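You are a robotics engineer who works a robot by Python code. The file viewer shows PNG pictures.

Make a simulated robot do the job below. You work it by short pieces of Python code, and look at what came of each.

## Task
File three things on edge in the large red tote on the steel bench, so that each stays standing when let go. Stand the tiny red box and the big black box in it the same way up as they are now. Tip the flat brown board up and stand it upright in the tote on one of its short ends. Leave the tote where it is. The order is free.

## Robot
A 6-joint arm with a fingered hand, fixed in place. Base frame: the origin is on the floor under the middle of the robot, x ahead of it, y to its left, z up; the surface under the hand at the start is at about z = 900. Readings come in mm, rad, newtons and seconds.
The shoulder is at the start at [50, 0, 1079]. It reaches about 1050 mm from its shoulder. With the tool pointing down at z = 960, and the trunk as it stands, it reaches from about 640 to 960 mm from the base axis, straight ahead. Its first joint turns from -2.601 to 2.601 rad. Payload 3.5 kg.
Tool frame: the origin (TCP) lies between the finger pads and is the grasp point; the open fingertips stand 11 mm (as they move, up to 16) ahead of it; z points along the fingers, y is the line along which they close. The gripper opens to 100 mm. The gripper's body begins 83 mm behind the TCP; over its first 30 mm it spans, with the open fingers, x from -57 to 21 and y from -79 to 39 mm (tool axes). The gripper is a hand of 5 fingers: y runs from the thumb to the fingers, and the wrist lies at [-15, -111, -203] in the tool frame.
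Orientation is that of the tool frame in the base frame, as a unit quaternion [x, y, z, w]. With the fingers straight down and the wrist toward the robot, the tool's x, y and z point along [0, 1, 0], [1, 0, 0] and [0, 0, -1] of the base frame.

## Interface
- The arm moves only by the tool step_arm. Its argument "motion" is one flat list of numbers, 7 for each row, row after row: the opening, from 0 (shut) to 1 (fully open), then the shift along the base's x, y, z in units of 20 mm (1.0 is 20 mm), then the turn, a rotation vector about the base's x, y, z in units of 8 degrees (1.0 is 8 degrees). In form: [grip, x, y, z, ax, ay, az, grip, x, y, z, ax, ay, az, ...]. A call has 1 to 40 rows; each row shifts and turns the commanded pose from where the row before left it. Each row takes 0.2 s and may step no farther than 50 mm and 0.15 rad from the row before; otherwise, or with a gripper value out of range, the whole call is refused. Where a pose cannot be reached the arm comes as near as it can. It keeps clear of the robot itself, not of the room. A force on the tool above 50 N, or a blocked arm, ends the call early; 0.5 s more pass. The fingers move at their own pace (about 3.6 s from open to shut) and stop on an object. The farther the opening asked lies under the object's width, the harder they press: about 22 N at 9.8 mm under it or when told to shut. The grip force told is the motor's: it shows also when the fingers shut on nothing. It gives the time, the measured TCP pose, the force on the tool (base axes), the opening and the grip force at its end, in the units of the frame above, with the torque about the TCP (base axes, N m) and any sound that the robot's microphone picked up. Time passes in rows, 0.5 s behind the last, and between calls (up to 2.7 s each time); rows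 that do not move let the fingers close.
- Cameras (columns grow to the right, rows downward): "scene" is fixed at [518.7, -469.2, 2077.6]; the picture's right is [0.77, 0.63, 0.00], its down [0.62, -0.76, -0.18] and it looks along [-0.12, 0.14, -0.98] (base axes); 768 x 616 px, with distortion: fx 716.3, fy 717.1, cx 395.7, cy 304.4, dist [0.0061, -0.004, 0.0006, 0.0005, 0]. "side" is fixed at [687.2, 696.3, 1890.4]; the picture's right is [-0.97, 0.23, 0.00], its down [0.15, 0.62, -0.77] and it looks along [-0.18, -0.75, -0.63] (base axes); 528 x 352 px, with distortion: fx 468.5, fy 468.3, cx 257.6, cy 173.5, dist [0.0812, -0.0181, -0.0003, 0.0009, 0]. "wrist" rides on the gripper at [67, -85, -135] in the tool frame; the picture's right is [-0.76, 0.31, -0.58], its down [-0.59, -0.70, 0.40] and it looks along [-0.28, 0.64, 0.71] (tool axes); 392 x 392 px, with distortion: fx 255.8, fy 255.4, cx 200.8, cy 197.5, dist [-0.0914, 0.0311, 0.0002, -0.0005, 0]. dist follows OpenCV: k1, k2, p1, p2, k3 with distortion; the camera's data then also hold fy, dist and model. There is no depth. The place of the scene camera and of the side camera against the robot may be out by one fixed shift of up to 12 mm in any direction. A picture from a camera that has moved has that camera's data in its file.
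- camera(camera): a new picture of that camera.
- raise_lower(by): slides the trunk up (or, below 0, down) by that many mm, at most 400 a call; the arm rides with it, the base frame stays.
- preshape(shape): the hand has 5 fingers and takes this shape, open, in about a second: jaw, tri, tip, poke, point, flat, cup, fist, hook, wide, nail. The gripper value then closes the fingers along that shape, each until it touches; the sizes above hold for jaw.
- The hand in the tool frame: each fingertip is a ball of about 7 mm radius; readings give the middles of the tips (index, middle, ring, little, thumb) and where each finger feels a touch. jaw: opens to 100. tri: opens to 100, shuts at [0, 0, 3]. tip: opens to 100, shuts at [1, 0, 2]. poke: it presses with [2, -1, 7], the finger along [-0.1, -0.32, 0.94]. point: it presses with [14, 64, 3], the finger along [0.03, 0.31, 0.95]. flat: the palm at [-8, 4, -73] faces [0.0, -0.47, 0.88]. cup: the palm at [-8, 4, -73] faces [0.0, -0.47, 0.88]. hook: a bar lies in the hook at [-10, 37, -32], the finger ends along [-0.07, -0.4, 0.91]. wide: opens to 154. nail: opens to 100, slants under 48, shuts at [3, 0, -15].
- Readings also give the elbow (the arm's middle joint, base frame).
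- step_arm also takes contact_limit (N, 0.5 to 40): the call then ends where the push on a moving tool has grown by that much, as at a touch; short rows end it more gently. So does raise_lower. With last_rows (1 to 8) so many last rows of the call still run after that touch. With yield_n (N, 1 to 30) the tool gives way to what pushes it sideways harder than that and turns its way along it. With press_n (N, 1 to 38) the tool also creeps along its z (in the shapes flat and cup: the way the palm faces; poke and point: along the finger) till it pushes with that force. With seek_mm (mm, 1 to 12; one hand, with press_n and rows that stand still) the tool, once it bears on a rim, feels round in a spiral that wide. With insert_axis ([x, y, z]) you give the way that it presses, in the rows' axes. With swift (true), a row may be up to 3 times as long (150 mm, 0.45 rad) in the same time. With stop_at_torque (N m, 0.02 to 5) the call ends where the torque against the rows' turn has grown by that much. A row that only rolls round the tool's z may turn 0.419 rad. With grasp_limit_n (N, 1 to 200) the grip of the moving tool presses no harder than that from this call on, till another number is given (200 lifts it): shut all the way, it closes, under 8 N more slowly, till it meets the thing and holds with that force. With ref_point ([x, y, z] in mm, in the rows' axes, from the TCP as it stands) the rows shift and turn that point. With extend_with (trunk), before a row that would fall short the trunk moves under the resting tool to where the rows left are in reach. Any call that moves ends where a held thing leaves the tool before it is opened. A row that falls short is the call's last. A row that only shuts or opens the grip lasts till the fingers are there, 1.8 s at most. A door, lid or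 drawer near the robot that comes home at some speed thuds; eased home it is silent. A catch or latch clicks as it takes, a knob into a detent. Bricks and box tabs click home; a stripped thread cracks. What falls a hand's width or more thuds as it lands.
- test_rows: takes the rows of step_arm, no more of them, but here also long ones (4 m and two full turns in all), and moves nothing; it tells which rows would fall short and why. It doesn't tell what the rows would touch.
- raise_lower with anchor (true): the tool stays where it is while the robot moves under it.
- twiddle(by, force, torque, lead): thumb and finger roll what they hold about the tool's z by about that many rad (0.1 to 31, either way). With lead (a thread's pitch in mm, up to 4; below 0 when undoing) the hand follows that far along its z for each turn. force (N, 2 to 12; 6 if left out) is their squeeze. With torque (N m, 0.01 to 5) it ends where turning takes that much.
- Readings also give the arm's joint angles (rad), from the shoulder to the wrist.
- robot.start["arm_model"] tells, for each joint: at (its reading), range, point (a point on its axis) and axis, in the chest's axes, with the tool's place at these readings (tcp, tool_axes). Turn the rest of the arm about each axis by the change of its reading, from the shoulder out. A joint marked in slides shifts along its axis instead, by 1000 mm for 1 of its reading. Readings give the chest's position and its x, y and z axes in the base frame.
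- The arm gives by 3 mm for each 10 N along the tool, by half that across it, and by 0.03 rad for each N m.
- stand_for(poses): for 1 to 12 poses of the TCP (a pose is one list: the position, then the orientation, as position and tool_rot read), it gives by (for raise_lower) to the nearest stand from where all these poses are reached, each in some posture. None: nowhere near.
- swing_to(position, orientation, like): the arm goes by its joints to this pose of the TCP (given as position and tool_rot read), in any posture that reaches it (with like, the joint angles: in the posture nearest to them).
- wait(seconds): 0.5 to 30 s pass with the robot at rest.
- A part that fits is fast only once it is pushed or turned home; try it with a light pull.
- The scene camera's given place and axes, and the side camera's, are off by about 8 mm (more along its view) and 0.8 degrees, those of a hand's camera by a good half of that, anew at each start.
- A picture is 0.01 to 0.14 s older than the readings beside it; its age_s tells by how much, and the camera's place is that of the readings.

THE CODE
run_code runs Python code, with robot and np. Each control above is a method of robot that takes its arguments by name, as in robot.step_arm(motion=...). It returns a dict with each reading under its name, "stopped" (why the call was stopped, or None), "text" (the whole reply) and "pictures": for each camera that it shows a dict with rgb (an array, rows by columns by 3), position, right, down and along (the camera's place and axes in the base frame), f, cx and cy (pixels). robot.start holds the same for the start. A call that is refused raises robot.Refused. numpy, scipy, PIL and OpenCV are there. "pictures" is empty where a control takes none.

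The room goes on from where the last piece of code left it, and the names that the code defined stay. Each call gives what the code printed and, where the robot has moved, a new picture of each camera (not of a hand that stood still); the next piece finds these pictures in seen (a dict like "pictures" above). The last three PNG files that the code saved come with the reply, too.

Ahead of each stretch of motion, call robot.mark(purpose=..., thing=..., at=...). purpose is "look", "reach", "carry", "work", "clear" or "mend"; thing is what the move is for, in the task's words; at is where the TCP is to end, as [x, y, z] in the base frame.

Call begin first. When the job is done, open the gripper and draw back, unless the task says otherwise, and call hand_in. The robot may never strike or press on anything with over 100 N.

Request:
begin()

```text
The code runs in /workdir/runs/start0.
clock: 0.0
position: [605.9, -124.1, 1281.1]
tool_rot: [0.707, 0.707, 0.0, 0.0]
force: [-0.2, 0.4, 0.2]
moment: [-0.02, 0.02, -0.01]
opening: 99.9
grip_force: 0.1
shape: jaw
fingertips: [[5.7, 54.6, -0.1], [-11.0, 57.0, 4.7], [-28.1, 57.0, -0.4], [-42.6, 53.0, -21.6], [0.1, -57.7, 2.7]]
joint angles: [0.302, 2.285, 0.0, 0.138, 0.182, -1.66, -0.227]
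elbow: [423.3, -113.7, 1418.2]
trunk travel left (down, up): [-574.0, 136.0]
chest position: [-1.0, 0.1, 1079.6]
chest axes: [[1.0, 0.0, 0.0008], [0.0, 1.0, -0.0003], [-0.0008, 0.0003, 1.0]]
at 0 s; pictures: scene, wrist, side
```

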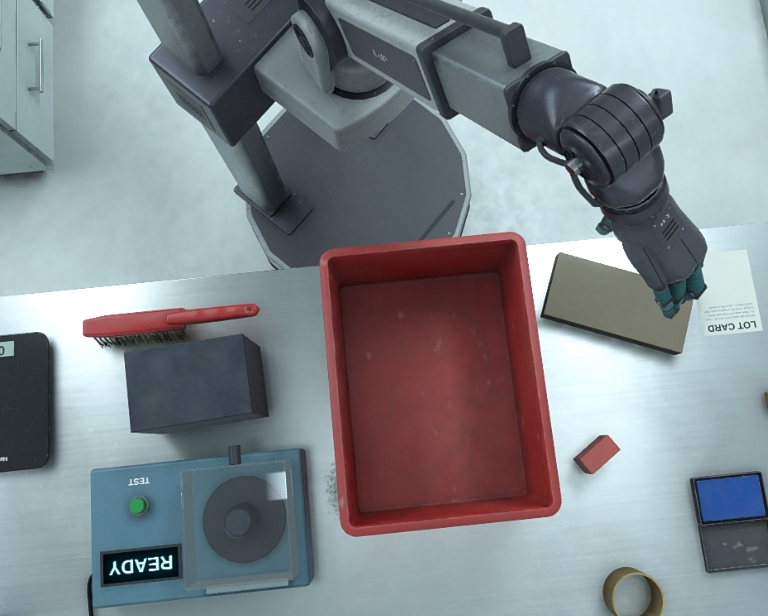

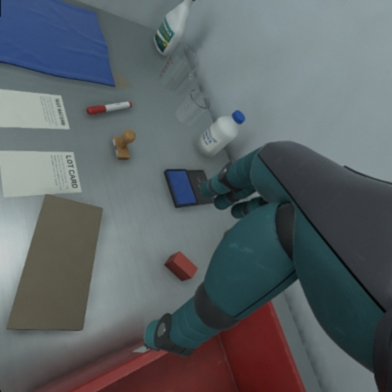

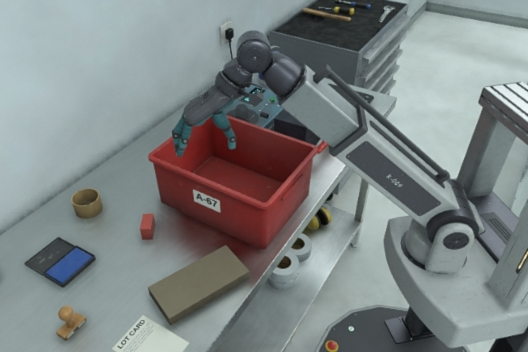

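```python
import numpy as np, cv2, json
from PIL import Image
s=robot.start
for k,v in s.items():
    if k!='pictures': print(k, v)
for c,p in s['pictures'].items():
    print(c,{k:v for k,v in p.items() if k!='rgb'})
P0=s['pictures']
def save(img,name,box=None,sc=2):
    im=Image.fromarray(img)
    if box: im=im.crop(box)
    im=im.resize((int(im.width*sc),int(im.height*sc)),Image.BICUBIC)
    im.save(name)
save(P0['scene']['rgb'],'scene.png',sc=2)
save(P0['side']['rgb'],'side.png',sc=3)
save(P0['wrist']['rgb'],'wrist.png',sc=3)
```

```text
stopped None
text clock: 0.0
position: [605.9, -124.1, 1281.1]
tool_rot: [0.707, 0.707, 0.0, 0.0]
force: [-0.2, 0.4, 0.2]
moment: [-0.02, 0.02, -0.01]
opening: 99.9
grip_force: 0.1
shape: jaw
fingertips: [[5.7, 54.6, -0.1], [-11.0, 57.0, 4.7], [-28.1, 57.0, -0.4], [-42.6, 53.0, -21.6], [0.1, -57.7, 2.7]]
joint angles: [0.302, 2.285, 0.0, 0.138, 0.182, -1.66, -0.227]
elbow: [423.3, -113.7, 1418.2]
trunk travel left (down, up): [-574.0, 136.0]
chest position: [-1.0, 0.1, 1079.6]
chest axes: [[1.0, 0.0, 0.0008], [0.0, 1.0, -0.0003], [-0.0008, 0.0003, 1.0]]
clock 0.0
position [605.9, -124.1, 1281.1]
tool_rot [0.707, 0.707, 0.0, 0.0]
force [-0.2, 0.4, 0.2]
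moment [-0.02, 0.02, -0.01]
opening 99.9
grip_force 0.1
shape jaw
fingertips [[5.7, 54.6, -0.1], [-11.0, 57.0, 4.7], [-28.1, 57.0, -0.4], [-42.6, 53.0, -21.6], [0.1, -57.7, 2.7]]
joint angles [0.302, 2.285, 0.0, 0.138, 0.182, -1.66, -0.227]
elbow [423.3, -113.7, 1418.2]
trunk travel left (down, up) [-574.0, 136.0]
chest position [-1.0, 0.1, 1079.6]
chest axes [[1.0, 0.0, 0.0008], [0.0, 1.0, -0.0003], [-0.0008, 0.0003, 1.0]]
arm_model {'at': [0.30212, 2.28533, 0.0, 0.13718, 0.18064, -1.66016, -0.22759], 'range': [[-2.56563, 2.56563], [0.66323, 2.40855], [0.0, 0.0], [0.0, 0.33161], [-2.86234, 2.86234], [-2.00713, 2.00713], [-3.00197, 3.00197]], 'point': [[50.8, -0.3, -129.7], [50.9, -0.4, 0.3], [310.7, -81.4, 235.9], [424.2, -116.7, 338.8], [424.2, -116.7, 338.8], [496.4, -139.2, 404.3], [535.4, -139.2, 352.3]], 'axis': [[-0.0008, 0.0003, -1.0], [-0.2975, -0.9547, -0.0001], [0.0, 0.0, 0.0], [0.7217, -0.2249, 0.6546], [0.7217, -0.2249, 0.6546], [-0.1803, -0.9742, -0.1359], [0.6012, 0.0002, -0.7991]], 'slides': [False, False, False, True, False, False, False], 'tcp': [607.4, -124.1, 201.3], 'tool_axes': [[0.0, 1.0, 0.0003], [1.0, 0.0, -0.0008], [-0.0008, 0.0003, -1.0]]}
scene {'position': array([ 518.7, -469.2, 2077.6]), 'right': array([0.7743, 0.6329, 0.    ]), 'down': array([ 0.622 , -0.7609, -0.1848]), 'along': array([-0.117 ,  0.1431, -0.9828]), 'f': 716.3, 'cx': 395.7, 'cy': 304.4, 'fy': 717.1, 'dist': array([ 0.0061, -0.004 ,  0.0006,  0.0005,  0.    ]), 'model': 'radial', 'age_s': 0.087}
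wrist {'position': array([ 520.8,  -54.4, 1415. ]), 'right': array([ 0.3064, -0.7554,  0.5793]), 'down': array([-0.7028, -0.5899, -0.3975]), 'along': array([ 0.642 , -0.2854, -0.7116]), 'f': 255.8, 'cx': 200.8, 'cy': 197.5, 'fy': 255.4, 'dist': array([-0.0914,  0.0311,  0.0002, -0.0005,  0.    ]), 'model': 'radial', 'age_s': 0.029}
side {'position': array([ 687.2,  696.3, 1890.4]), 'right': array([-0.9727,  0.232 ,  0.    ]), 'down': array([ 0.1472,  0.6171, -0.773 ]), 'along': array([-0.1794, -0.7519, -0.6344]), 'f': 468.5, 'cx': 257.6, 'cy': 173.5, 'fy': 468.3, 'dist': array([ 0.0812, -0.0181, -0.0003,  0.0009,  0.    ]), 'model': 'radial', 'age_s': 0.078}
at 0 s; pictures: scene.png, side.png, wrist.png
```

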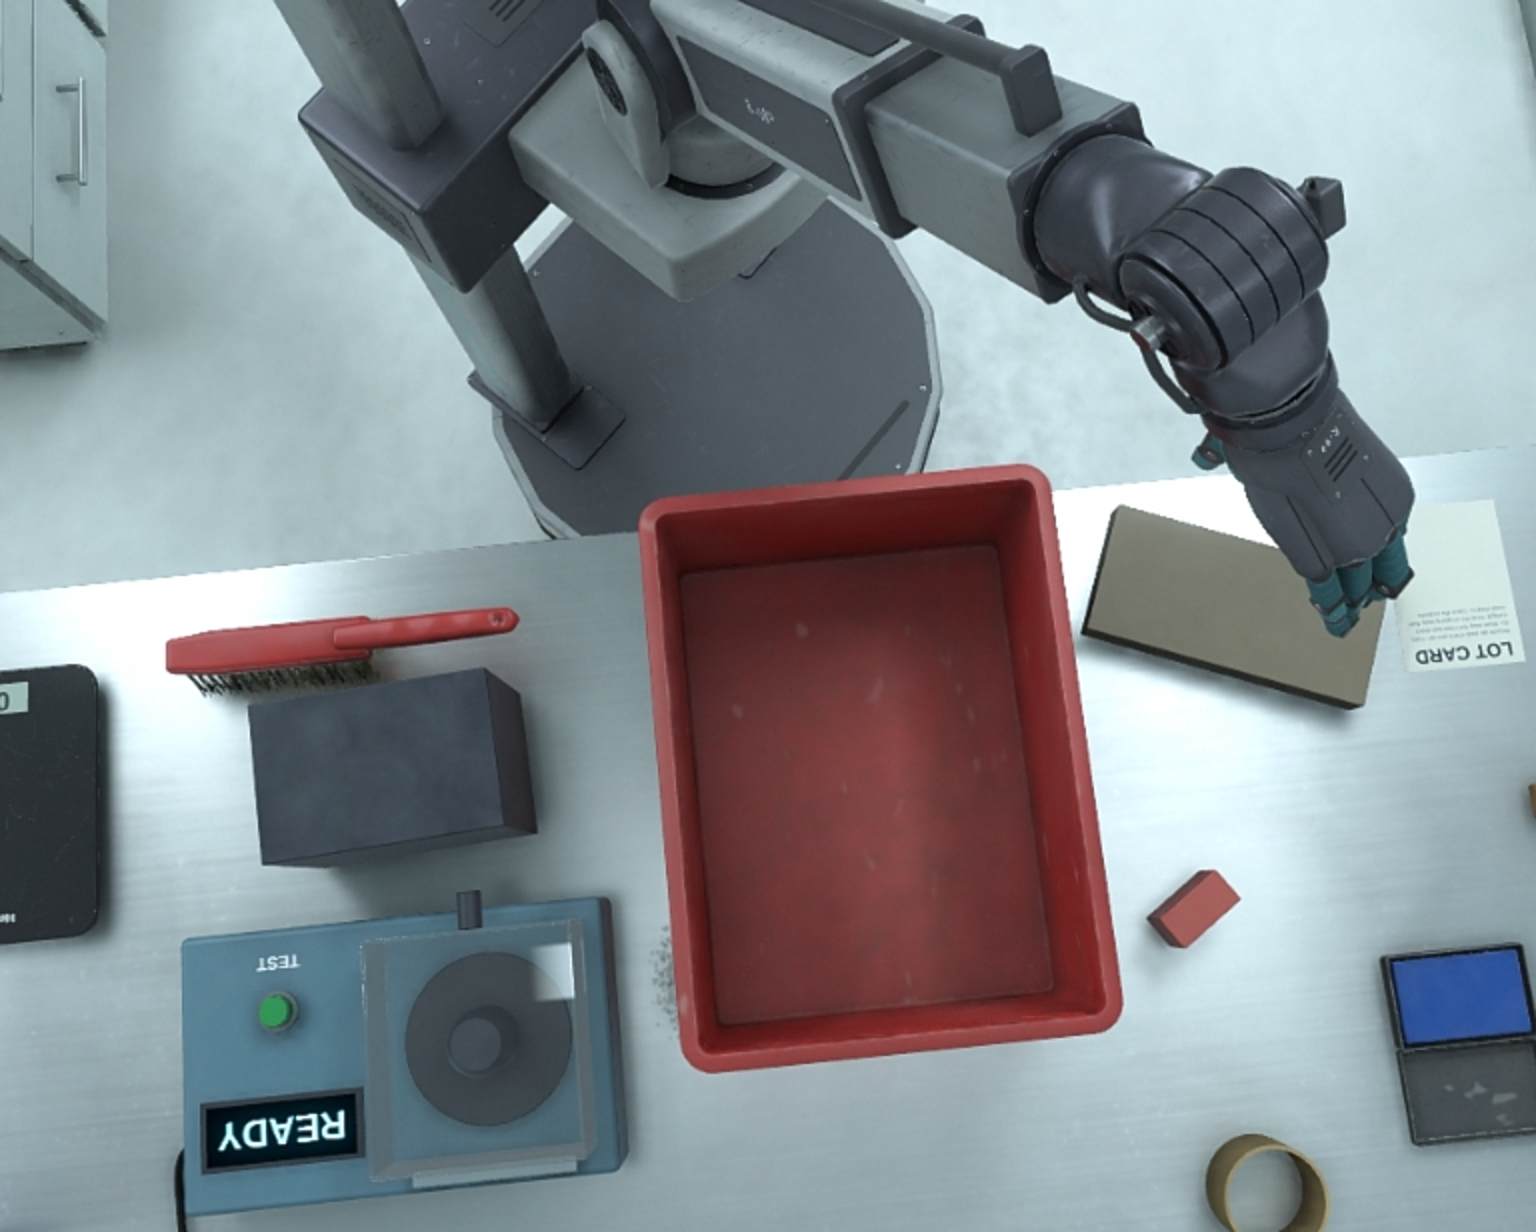

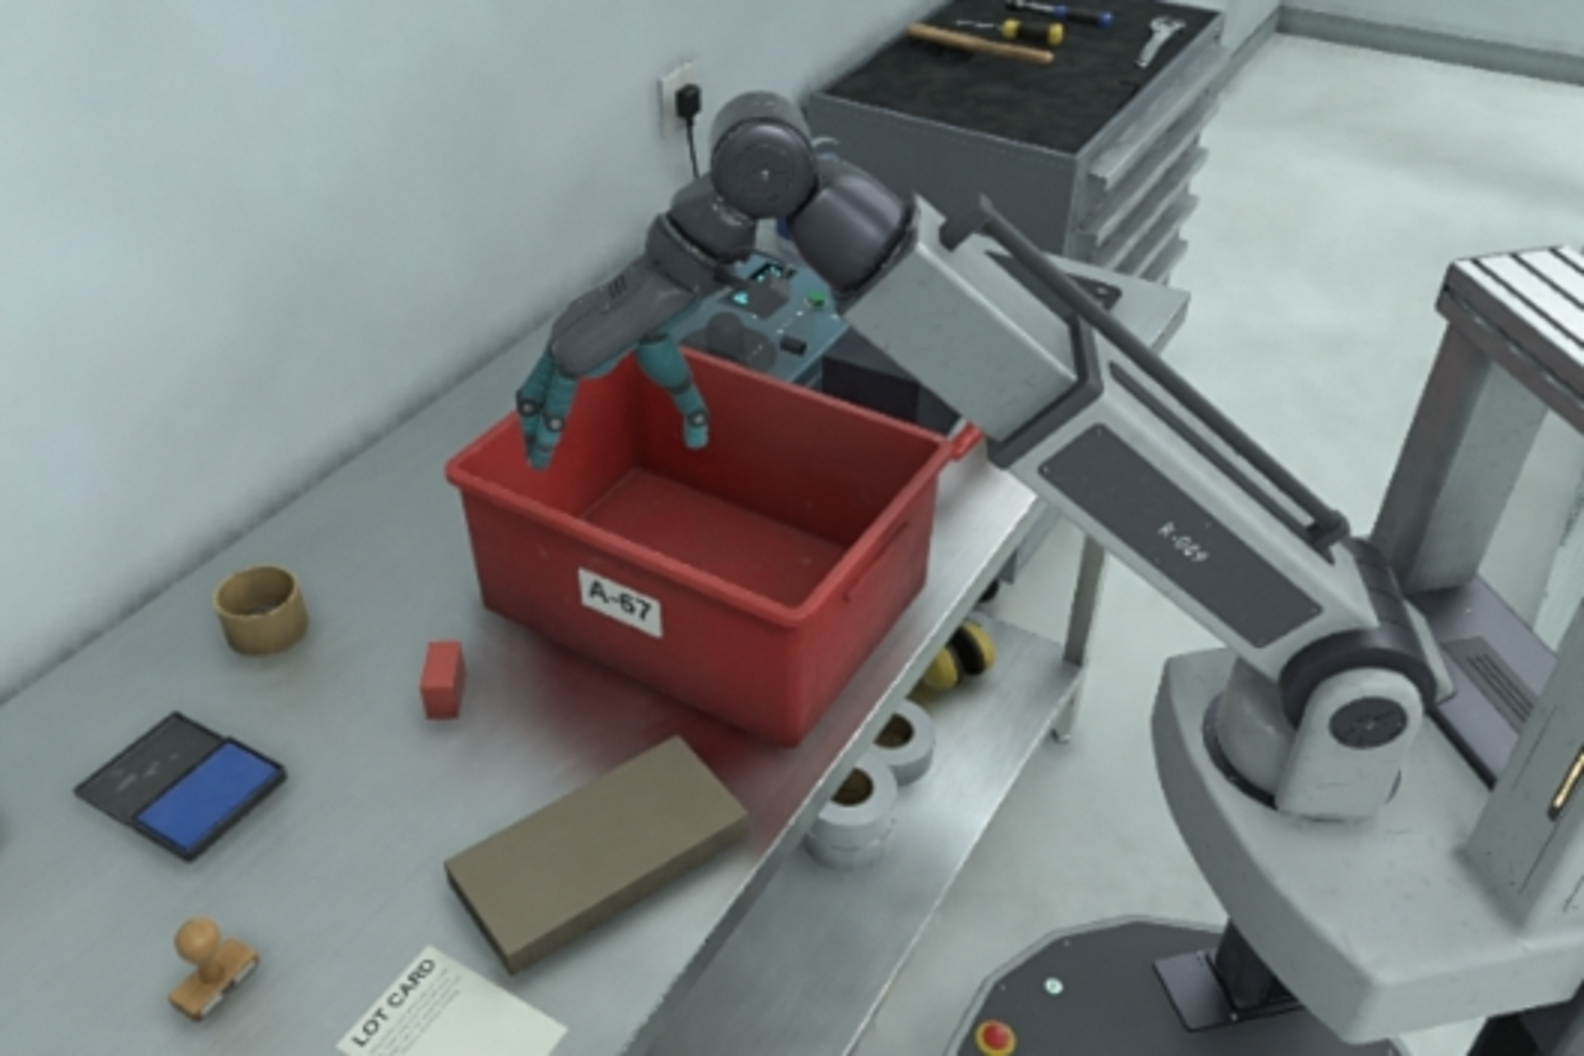

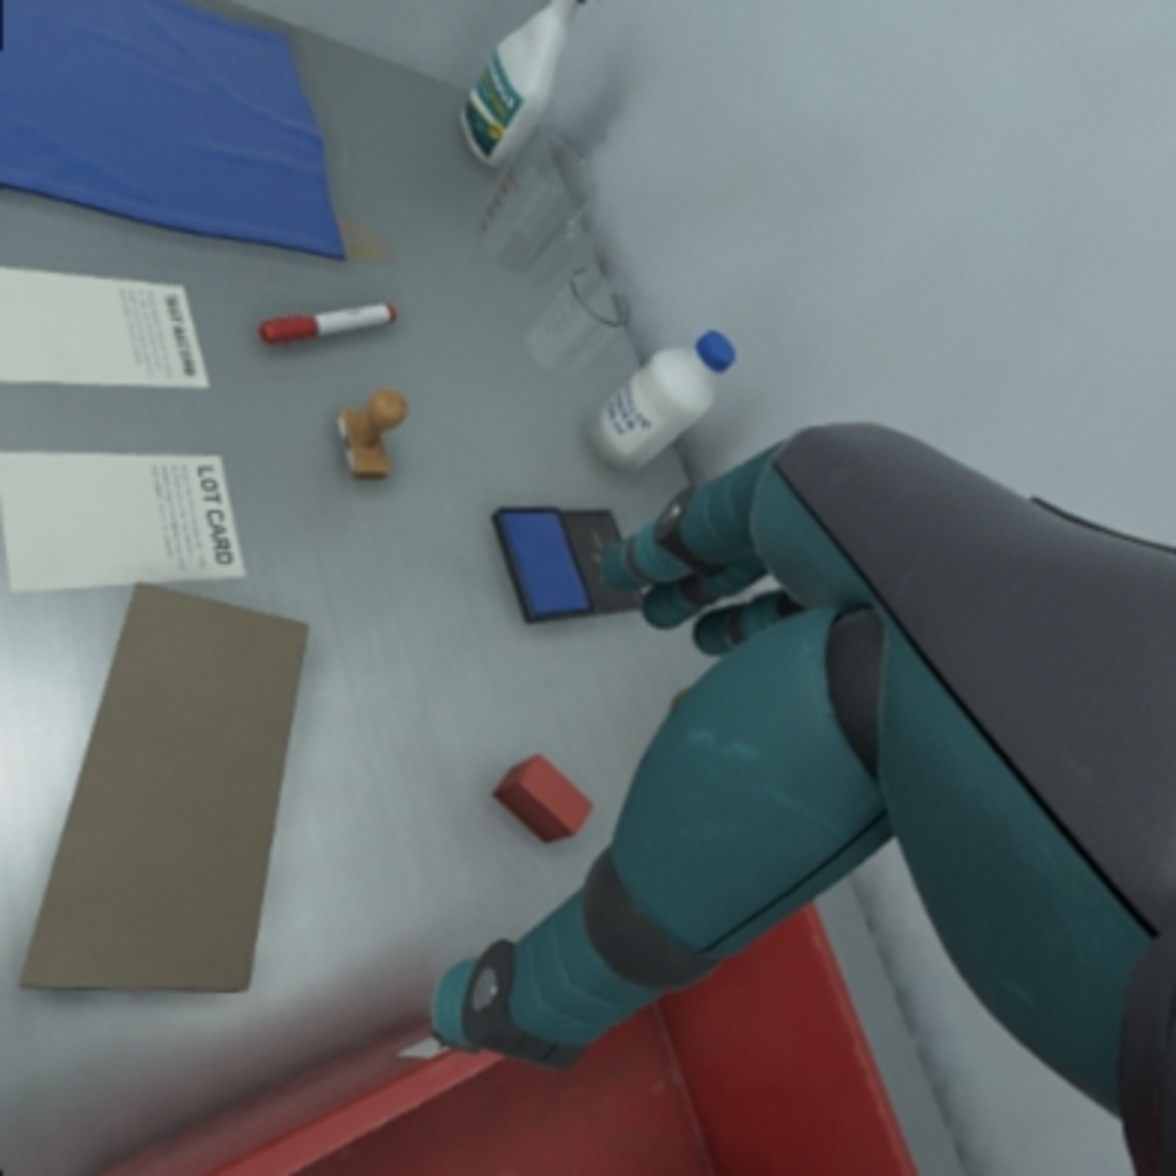

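```python
from PIL import ImageDraw
from scipy.spatial.transform import Rotation as Rot
from scipy.optimize import least_squares
np.set_printoptions(precision=3,suppress=True)
def K(p): return np.array([[p['f'],0,p['cx']],[0,p.get('fy',p['f']),p['cy']],[0,0,1.]])
def Rm(p): return np.array([p['right'],p['down'],p['along']])
def ray(p,uv):
    n=cv2.undistortPoints(np.array(uv,float).reshape(1,1,2),K(p),np.array(p['dist'],float)).ravel()
    d=Rm(p).T@np.array([n[0],n[1],1]); return d/np.linalg.norm(d)
def onz(p,uv,z):
    d=ray(p,uv); o=np.array(p['position']); return o+d*(z-o[2])/d[2]
def proj(p,X):
    X=np.atleast_2d(np.array(X,float)); c=(X-np.array(p['position']))@Rm(p).T
    uv,_=cv2.projectPoints(c,np.zeros(3),np.zeros(3),K(p),np.array(p['dist'],float)); return uv.reshape(-1,2)
def tri(obs):
    A=np.zeros((3,3));b=np.zeros(3)
    for p,uv in obs:
        d=ray(p,uv);M=np.eye(3)-np.outer(d,d);A+=M;b+=M@np.array(p['position'])
    X=np.linalg.solve(A,b)
    return X,[float(np.linalg.norm(proj(p,X)[0]-uv)) for p,uv in obs]
def zoom(img,box,sc,name,step=10,gamma=1.0,pts=None):
    a=(255*(img/255.)**gamma).astype(np.uint8)
    im=Image.fromarray(a).crop(box).resize(((box[2]-box[0])*sc,(box[3]-box[1])*sc),Image.BICUBIC)
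    d=ImageDraw.Draw(im)
    for x in range((box[0]//step+1)*step,box[2],step):
        X=(x-box[0]+.5)*sc; d.line([X,0,X,8],fill=(255,255,0)); d.text((X+2,8),str(x),fill=(255,255,0))
    for y in range((box[1]//step+1)*step,box[3],step):
        Y=(y-box[1]+.5)*sc; d.line([0,Y,8,Y],fill=(255,255,0)); d.text((10,Y-4),str(y),fill=(255,255,0))
    if pts is not None:
        for u,v in pts:
            X=(u-box[0]+.5)*sc;Y=(v-box[1]+.5)*sc; d.ellipse([X-2,Y-2,X+2,Y+2],fill=(0,255,0))
    im.save(name)
def avg(cam,n=6):
    ps=[robot.camera(camera=cam)['pictures'][cam] for i in range(n)]
    p=dict(ps[-1]); p['rgb']=np.mean([q['rgb'].astype(float) for q in ps],0).round().astype(np.uint8); return p
S0=avg('scene');D0=avg('side');W0=avg('wrist')
zoom(S0['rgb'],(520,230,720,380),6,'a.png')
zoom(D0['rgb'],(120,200,270,340),8,'b.png')
zoom(W0['rgb'],(0,180,210,350),6,'c.png')
```

```text
at 0 s; pictures: a.png, b.png, c.png
```

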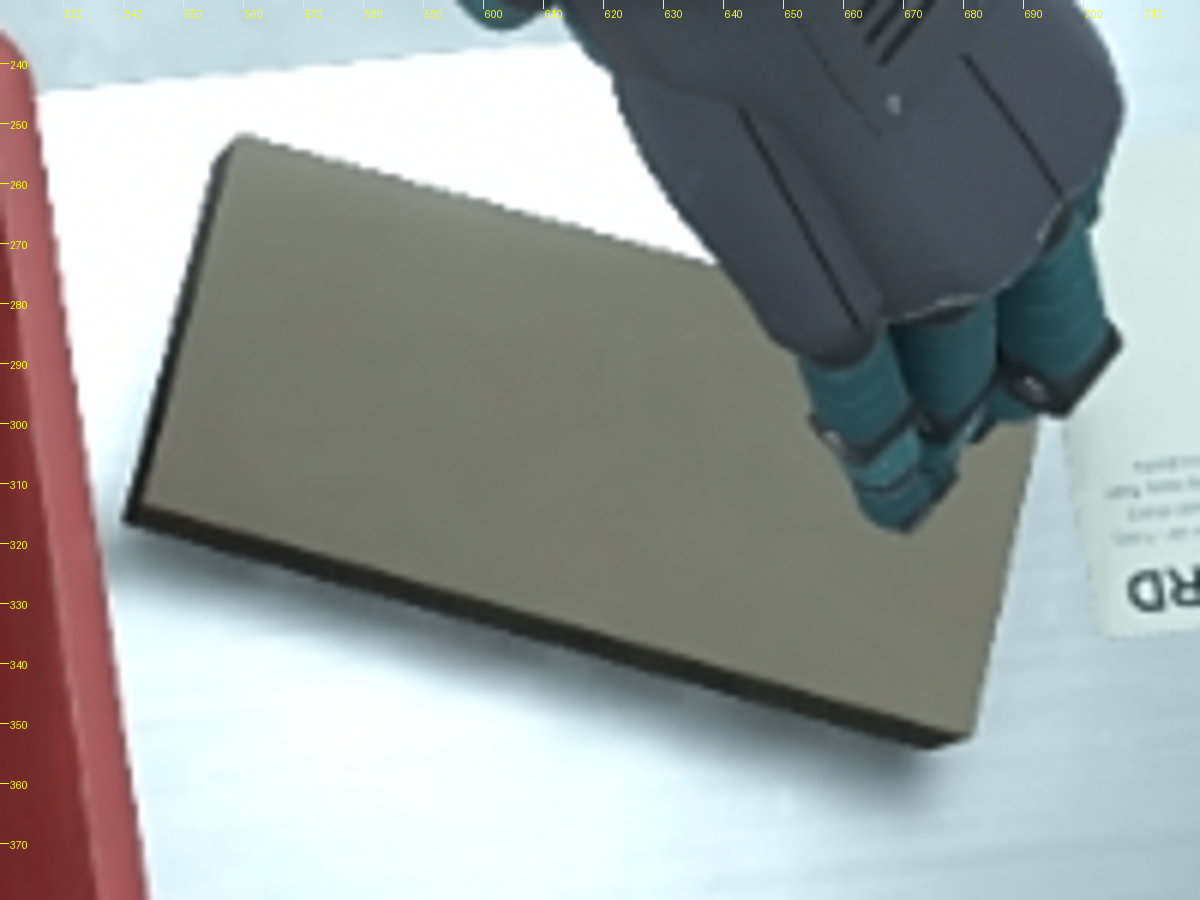

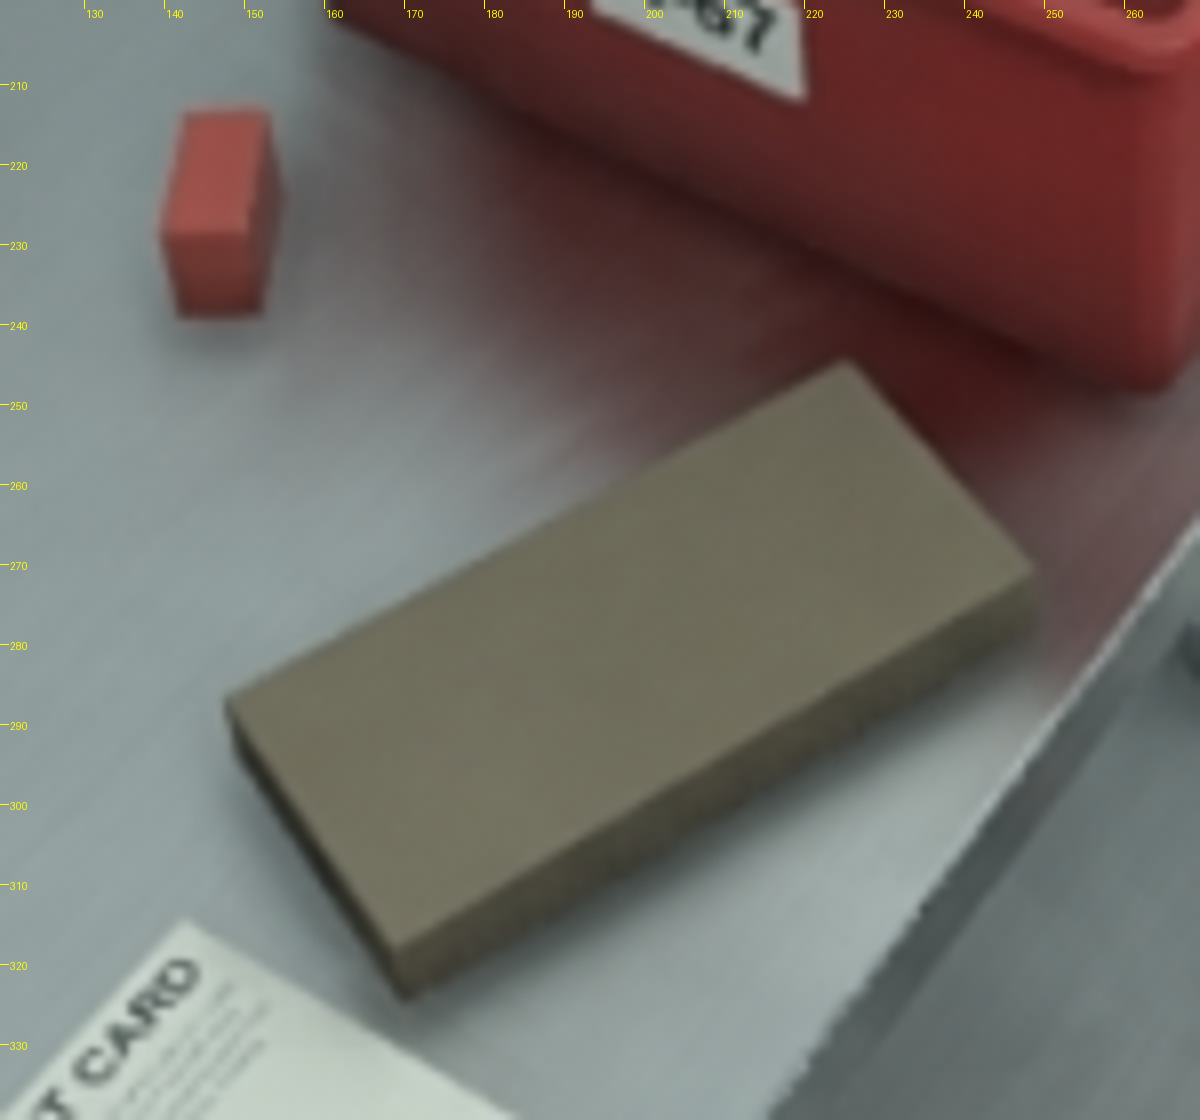

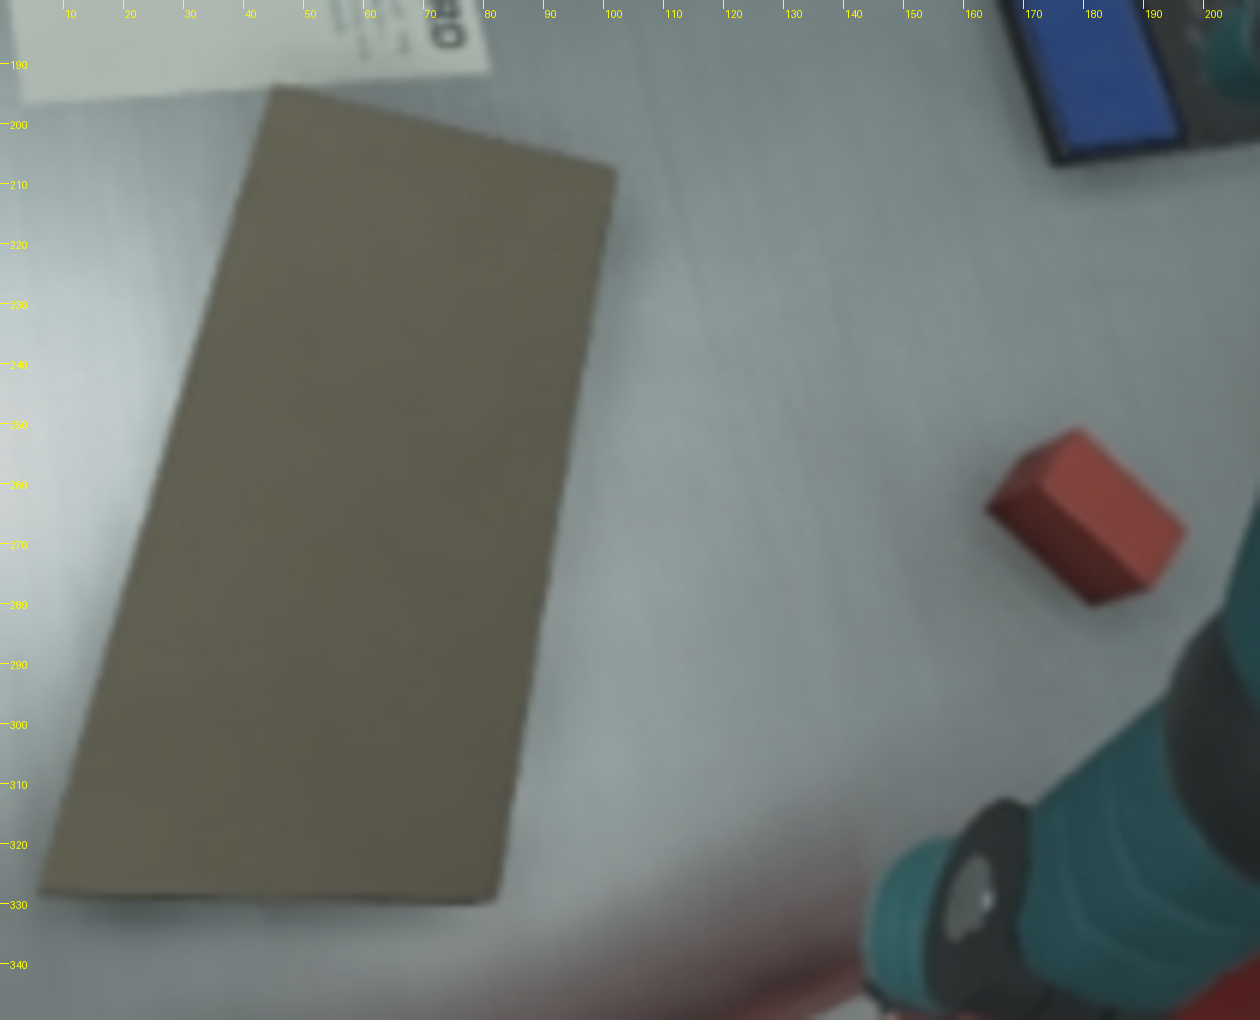

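```python
zoom(S0['rgb'],(100,290,300,480),6,'a.png',gamma=0.7)
zoom(S0['rgb'],(560,415,640,490),12,'b.png')
zoom(D0['rgb'],(135,85,345,260),6,'c.png',gamma=0.6)
```

```text
at 0 s; pictures: a.png, b.png, c.png
```

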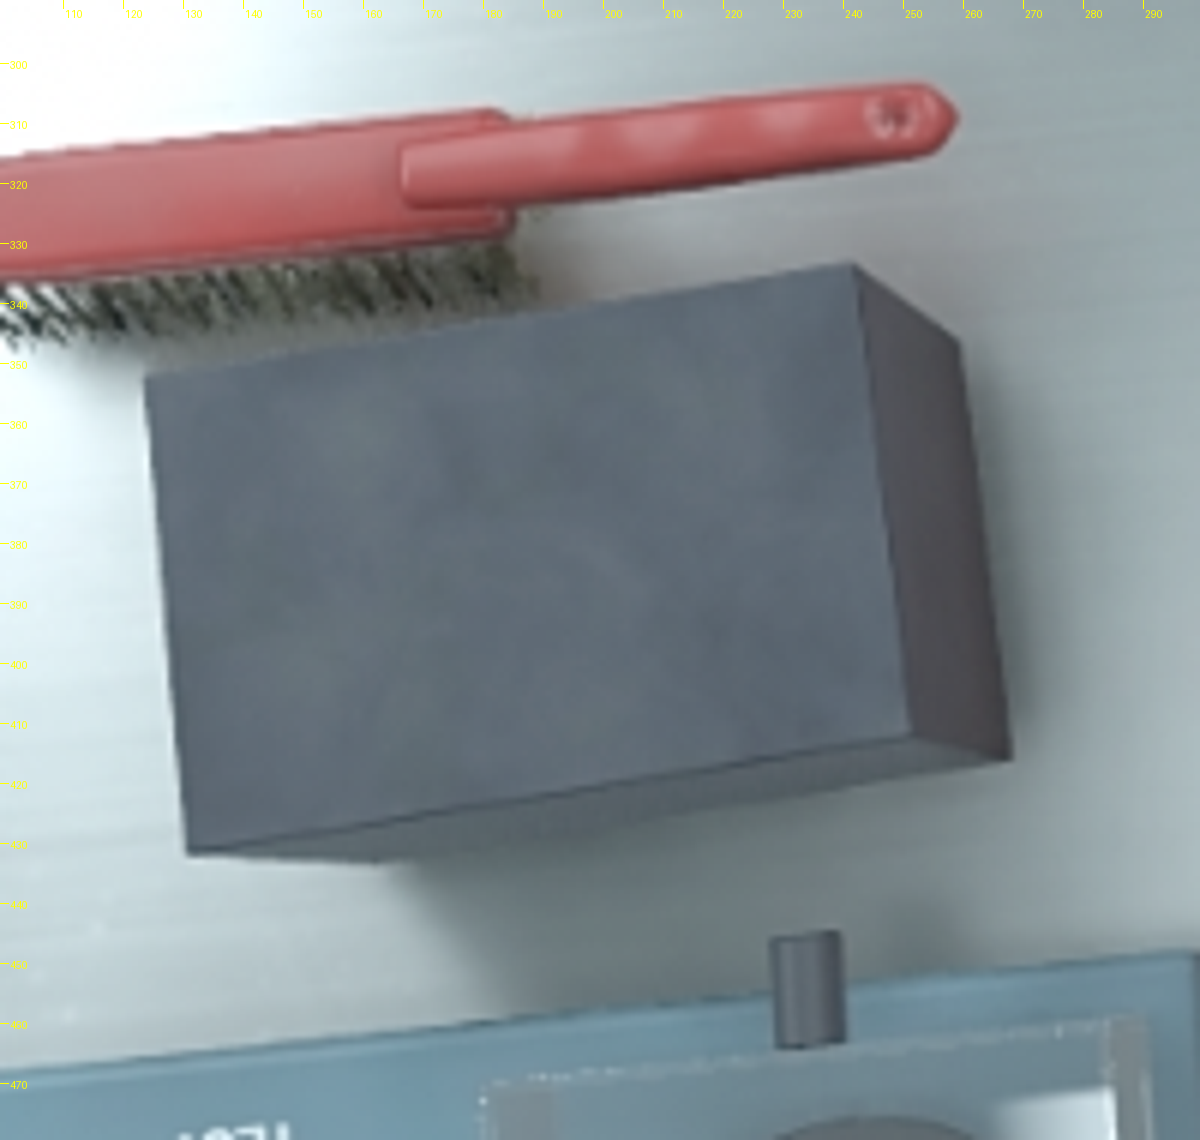

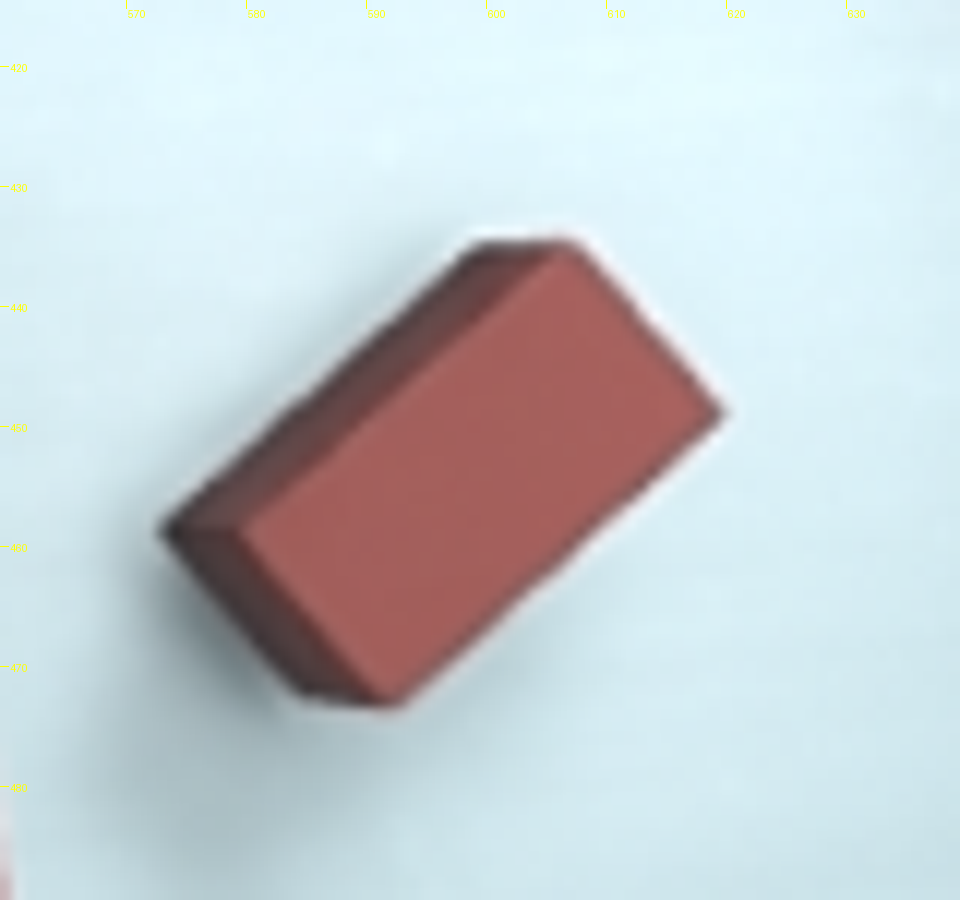

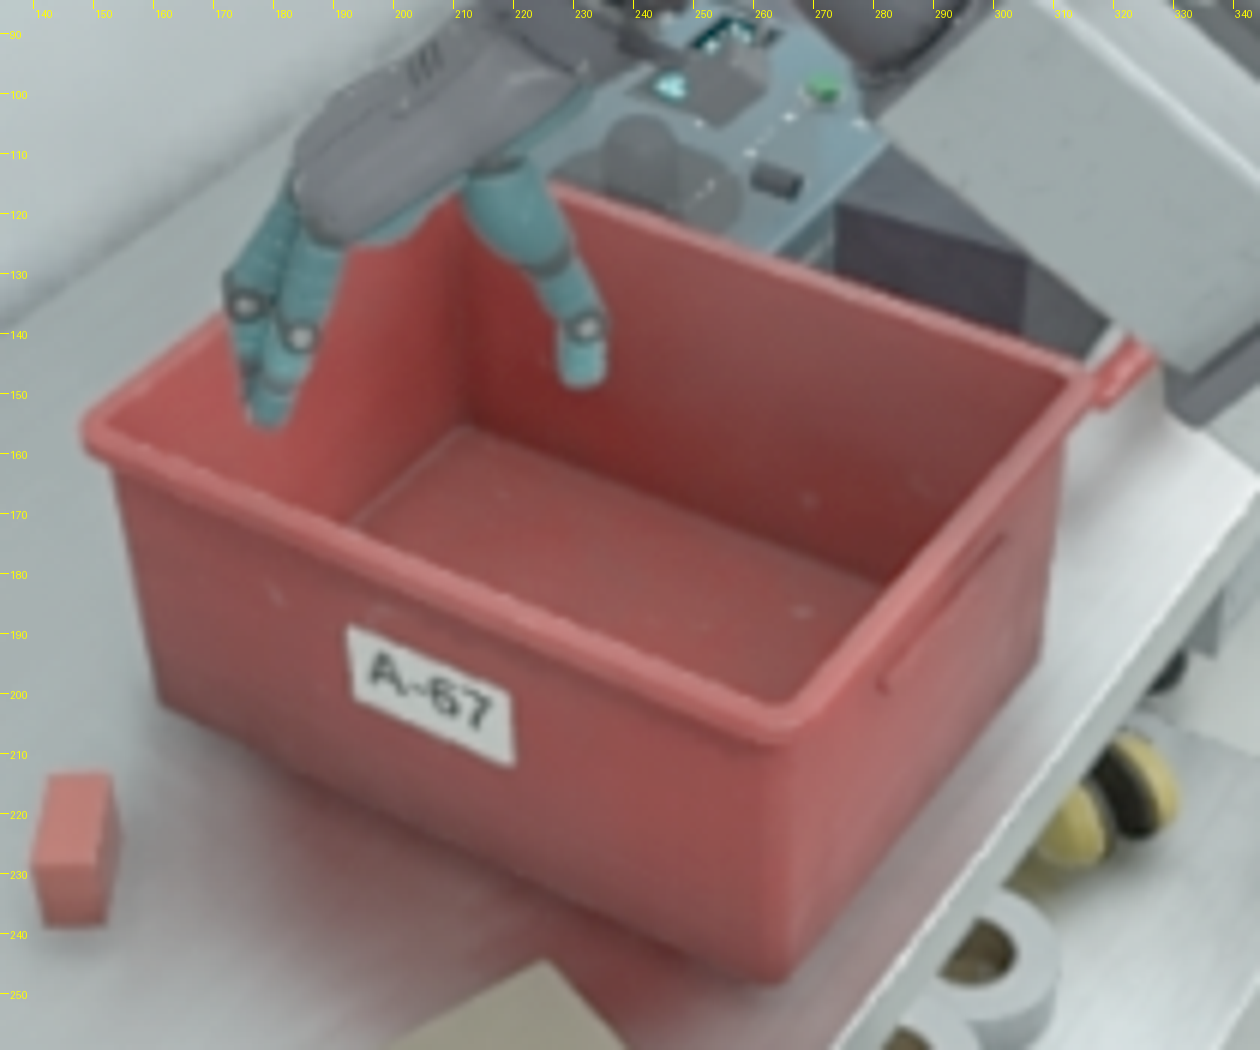

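```python
obs={
'bA':[(S0,(559.5,251.3)),(D0,(249,270.5)),(W0,(5.7,328.3))],
'bB':[(S0,(543.2,313.3)),(D0,(225.4,244.1)),(W0,(82.3,329.8))],
'bC':[(S0,(681.2,352.3)),(D0,(147.4,287)),(W0,(102.5,207.5))],
'bD':[(D0,(169.1,318.3)),(W0,(45,193.3))],
'r1':[(S0,(606.75,434.2)),(D0,(150.5,228.5)),(W0,(172.8,260.3))],
'r2':[(S0,(620.2,448.75)),(D0,(139.5,228.5)),(W0,(179.5,250.5))],
'r3':[(S0,(592.4,473.8)),(D0,(142.5,213.1)),(W0,(197.5,267.8))],
'r4':[(S0,(579.3,458.4)),(D0,(153,213)),(W0,(191.2,277.8))],
'card':[(S0,(703.5,335.8)),(D0,(142.6,314.2)),(W0,(81.3,191.5))],
'k1':[(S0,(251.3,412)),(D0,(273.5,118.5))],
'k2':[(S0,(241.8,333.2)),(D0,(305.5,127.3))],
}
X={}
for k,o in obs.items():
    X[k],e=tri(o); print(k,X[k],np.round(e,1))
for a,b in [('bA','bB'),('bB','bC'),('bC','bD'),('bD','bA'),('r1','r2'),('r2','r3'),('k1','k2')]:
    print(a,b,np.linalg.norm(X[a]-X[b]))
R0=Rot.from_quat(s['tool_rot']).as_matrix(); tips=np.array(s['fingertips'])@R0.T+s['position']
print(proj(S0,tips),proj(D0,tips),proj(W0,tips))
zoom(S0['rgb'],(300,215,580,550),4,'a.png',step=20,gamma=0.7)
zoom(S0['rgb'],(570,190,730,340),7,'b.png',gamma=0.7,pts=proj(S0,tips))
zoom(W0['rgb'],(120,150,320,392),5,'c.png',gamma=0.7,pts=proj(W0,tips))
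```

```text
bA [529.851 -58.444 933.742] [4.2 0.9 6.5]
bB [ 572.122 -158.074  933.627] [4.1 1.6 6.1]
bC [782.429 -68.757 927.867] [3.6 2.3 5.2]
bD [734.595  33.54  933.311] [2.5 3.4]
r1 [ 763.631 -252.415  942.035] [3.4 2.5 4.9]
r2 [ 792.499 -257.608  943.196] [3.4 2.7 5. ]
r3 [ 781.615 -315.523  943.652] [3.4 3.  5.2]
r4 [ 752.527 -309.356  943.485] [3.3 2.9 5.3]
card [800.481 -13.782 900.153] [4.1 2.2 5.2]
k1 [ 333.335 -569.372 1047.363] [1.5 0.6]
k2 [ 247.723 -493.115 1048.497] [1.7 0.7]
bA bB 108.2265933912718
bB bC 228.56064935876182
bC bD 113.059400092938
bD bA 224.45792959144717
r1 r2 29.354174132941644
r2 r3 58.93099764270604
k1 k2 114.65577614189402
[[687.293 276.722]
 [678.914 290.024]
 [671.936 300.574]
 [668.627 304.675]
 [603.793 221.045]] [[181.371 156.776]
 [179.636 154.148]
 [178.542 147.712]
 [178.622 135.805]
 [232.528 149.123]] [[217.962 188.402]
 [229.85  200.892]
 [248.504 210.445]
 [279.229 214.948]
 [167.187 337.96 ]]
at 0 s; pictures: a.png, b.png, c.png
```

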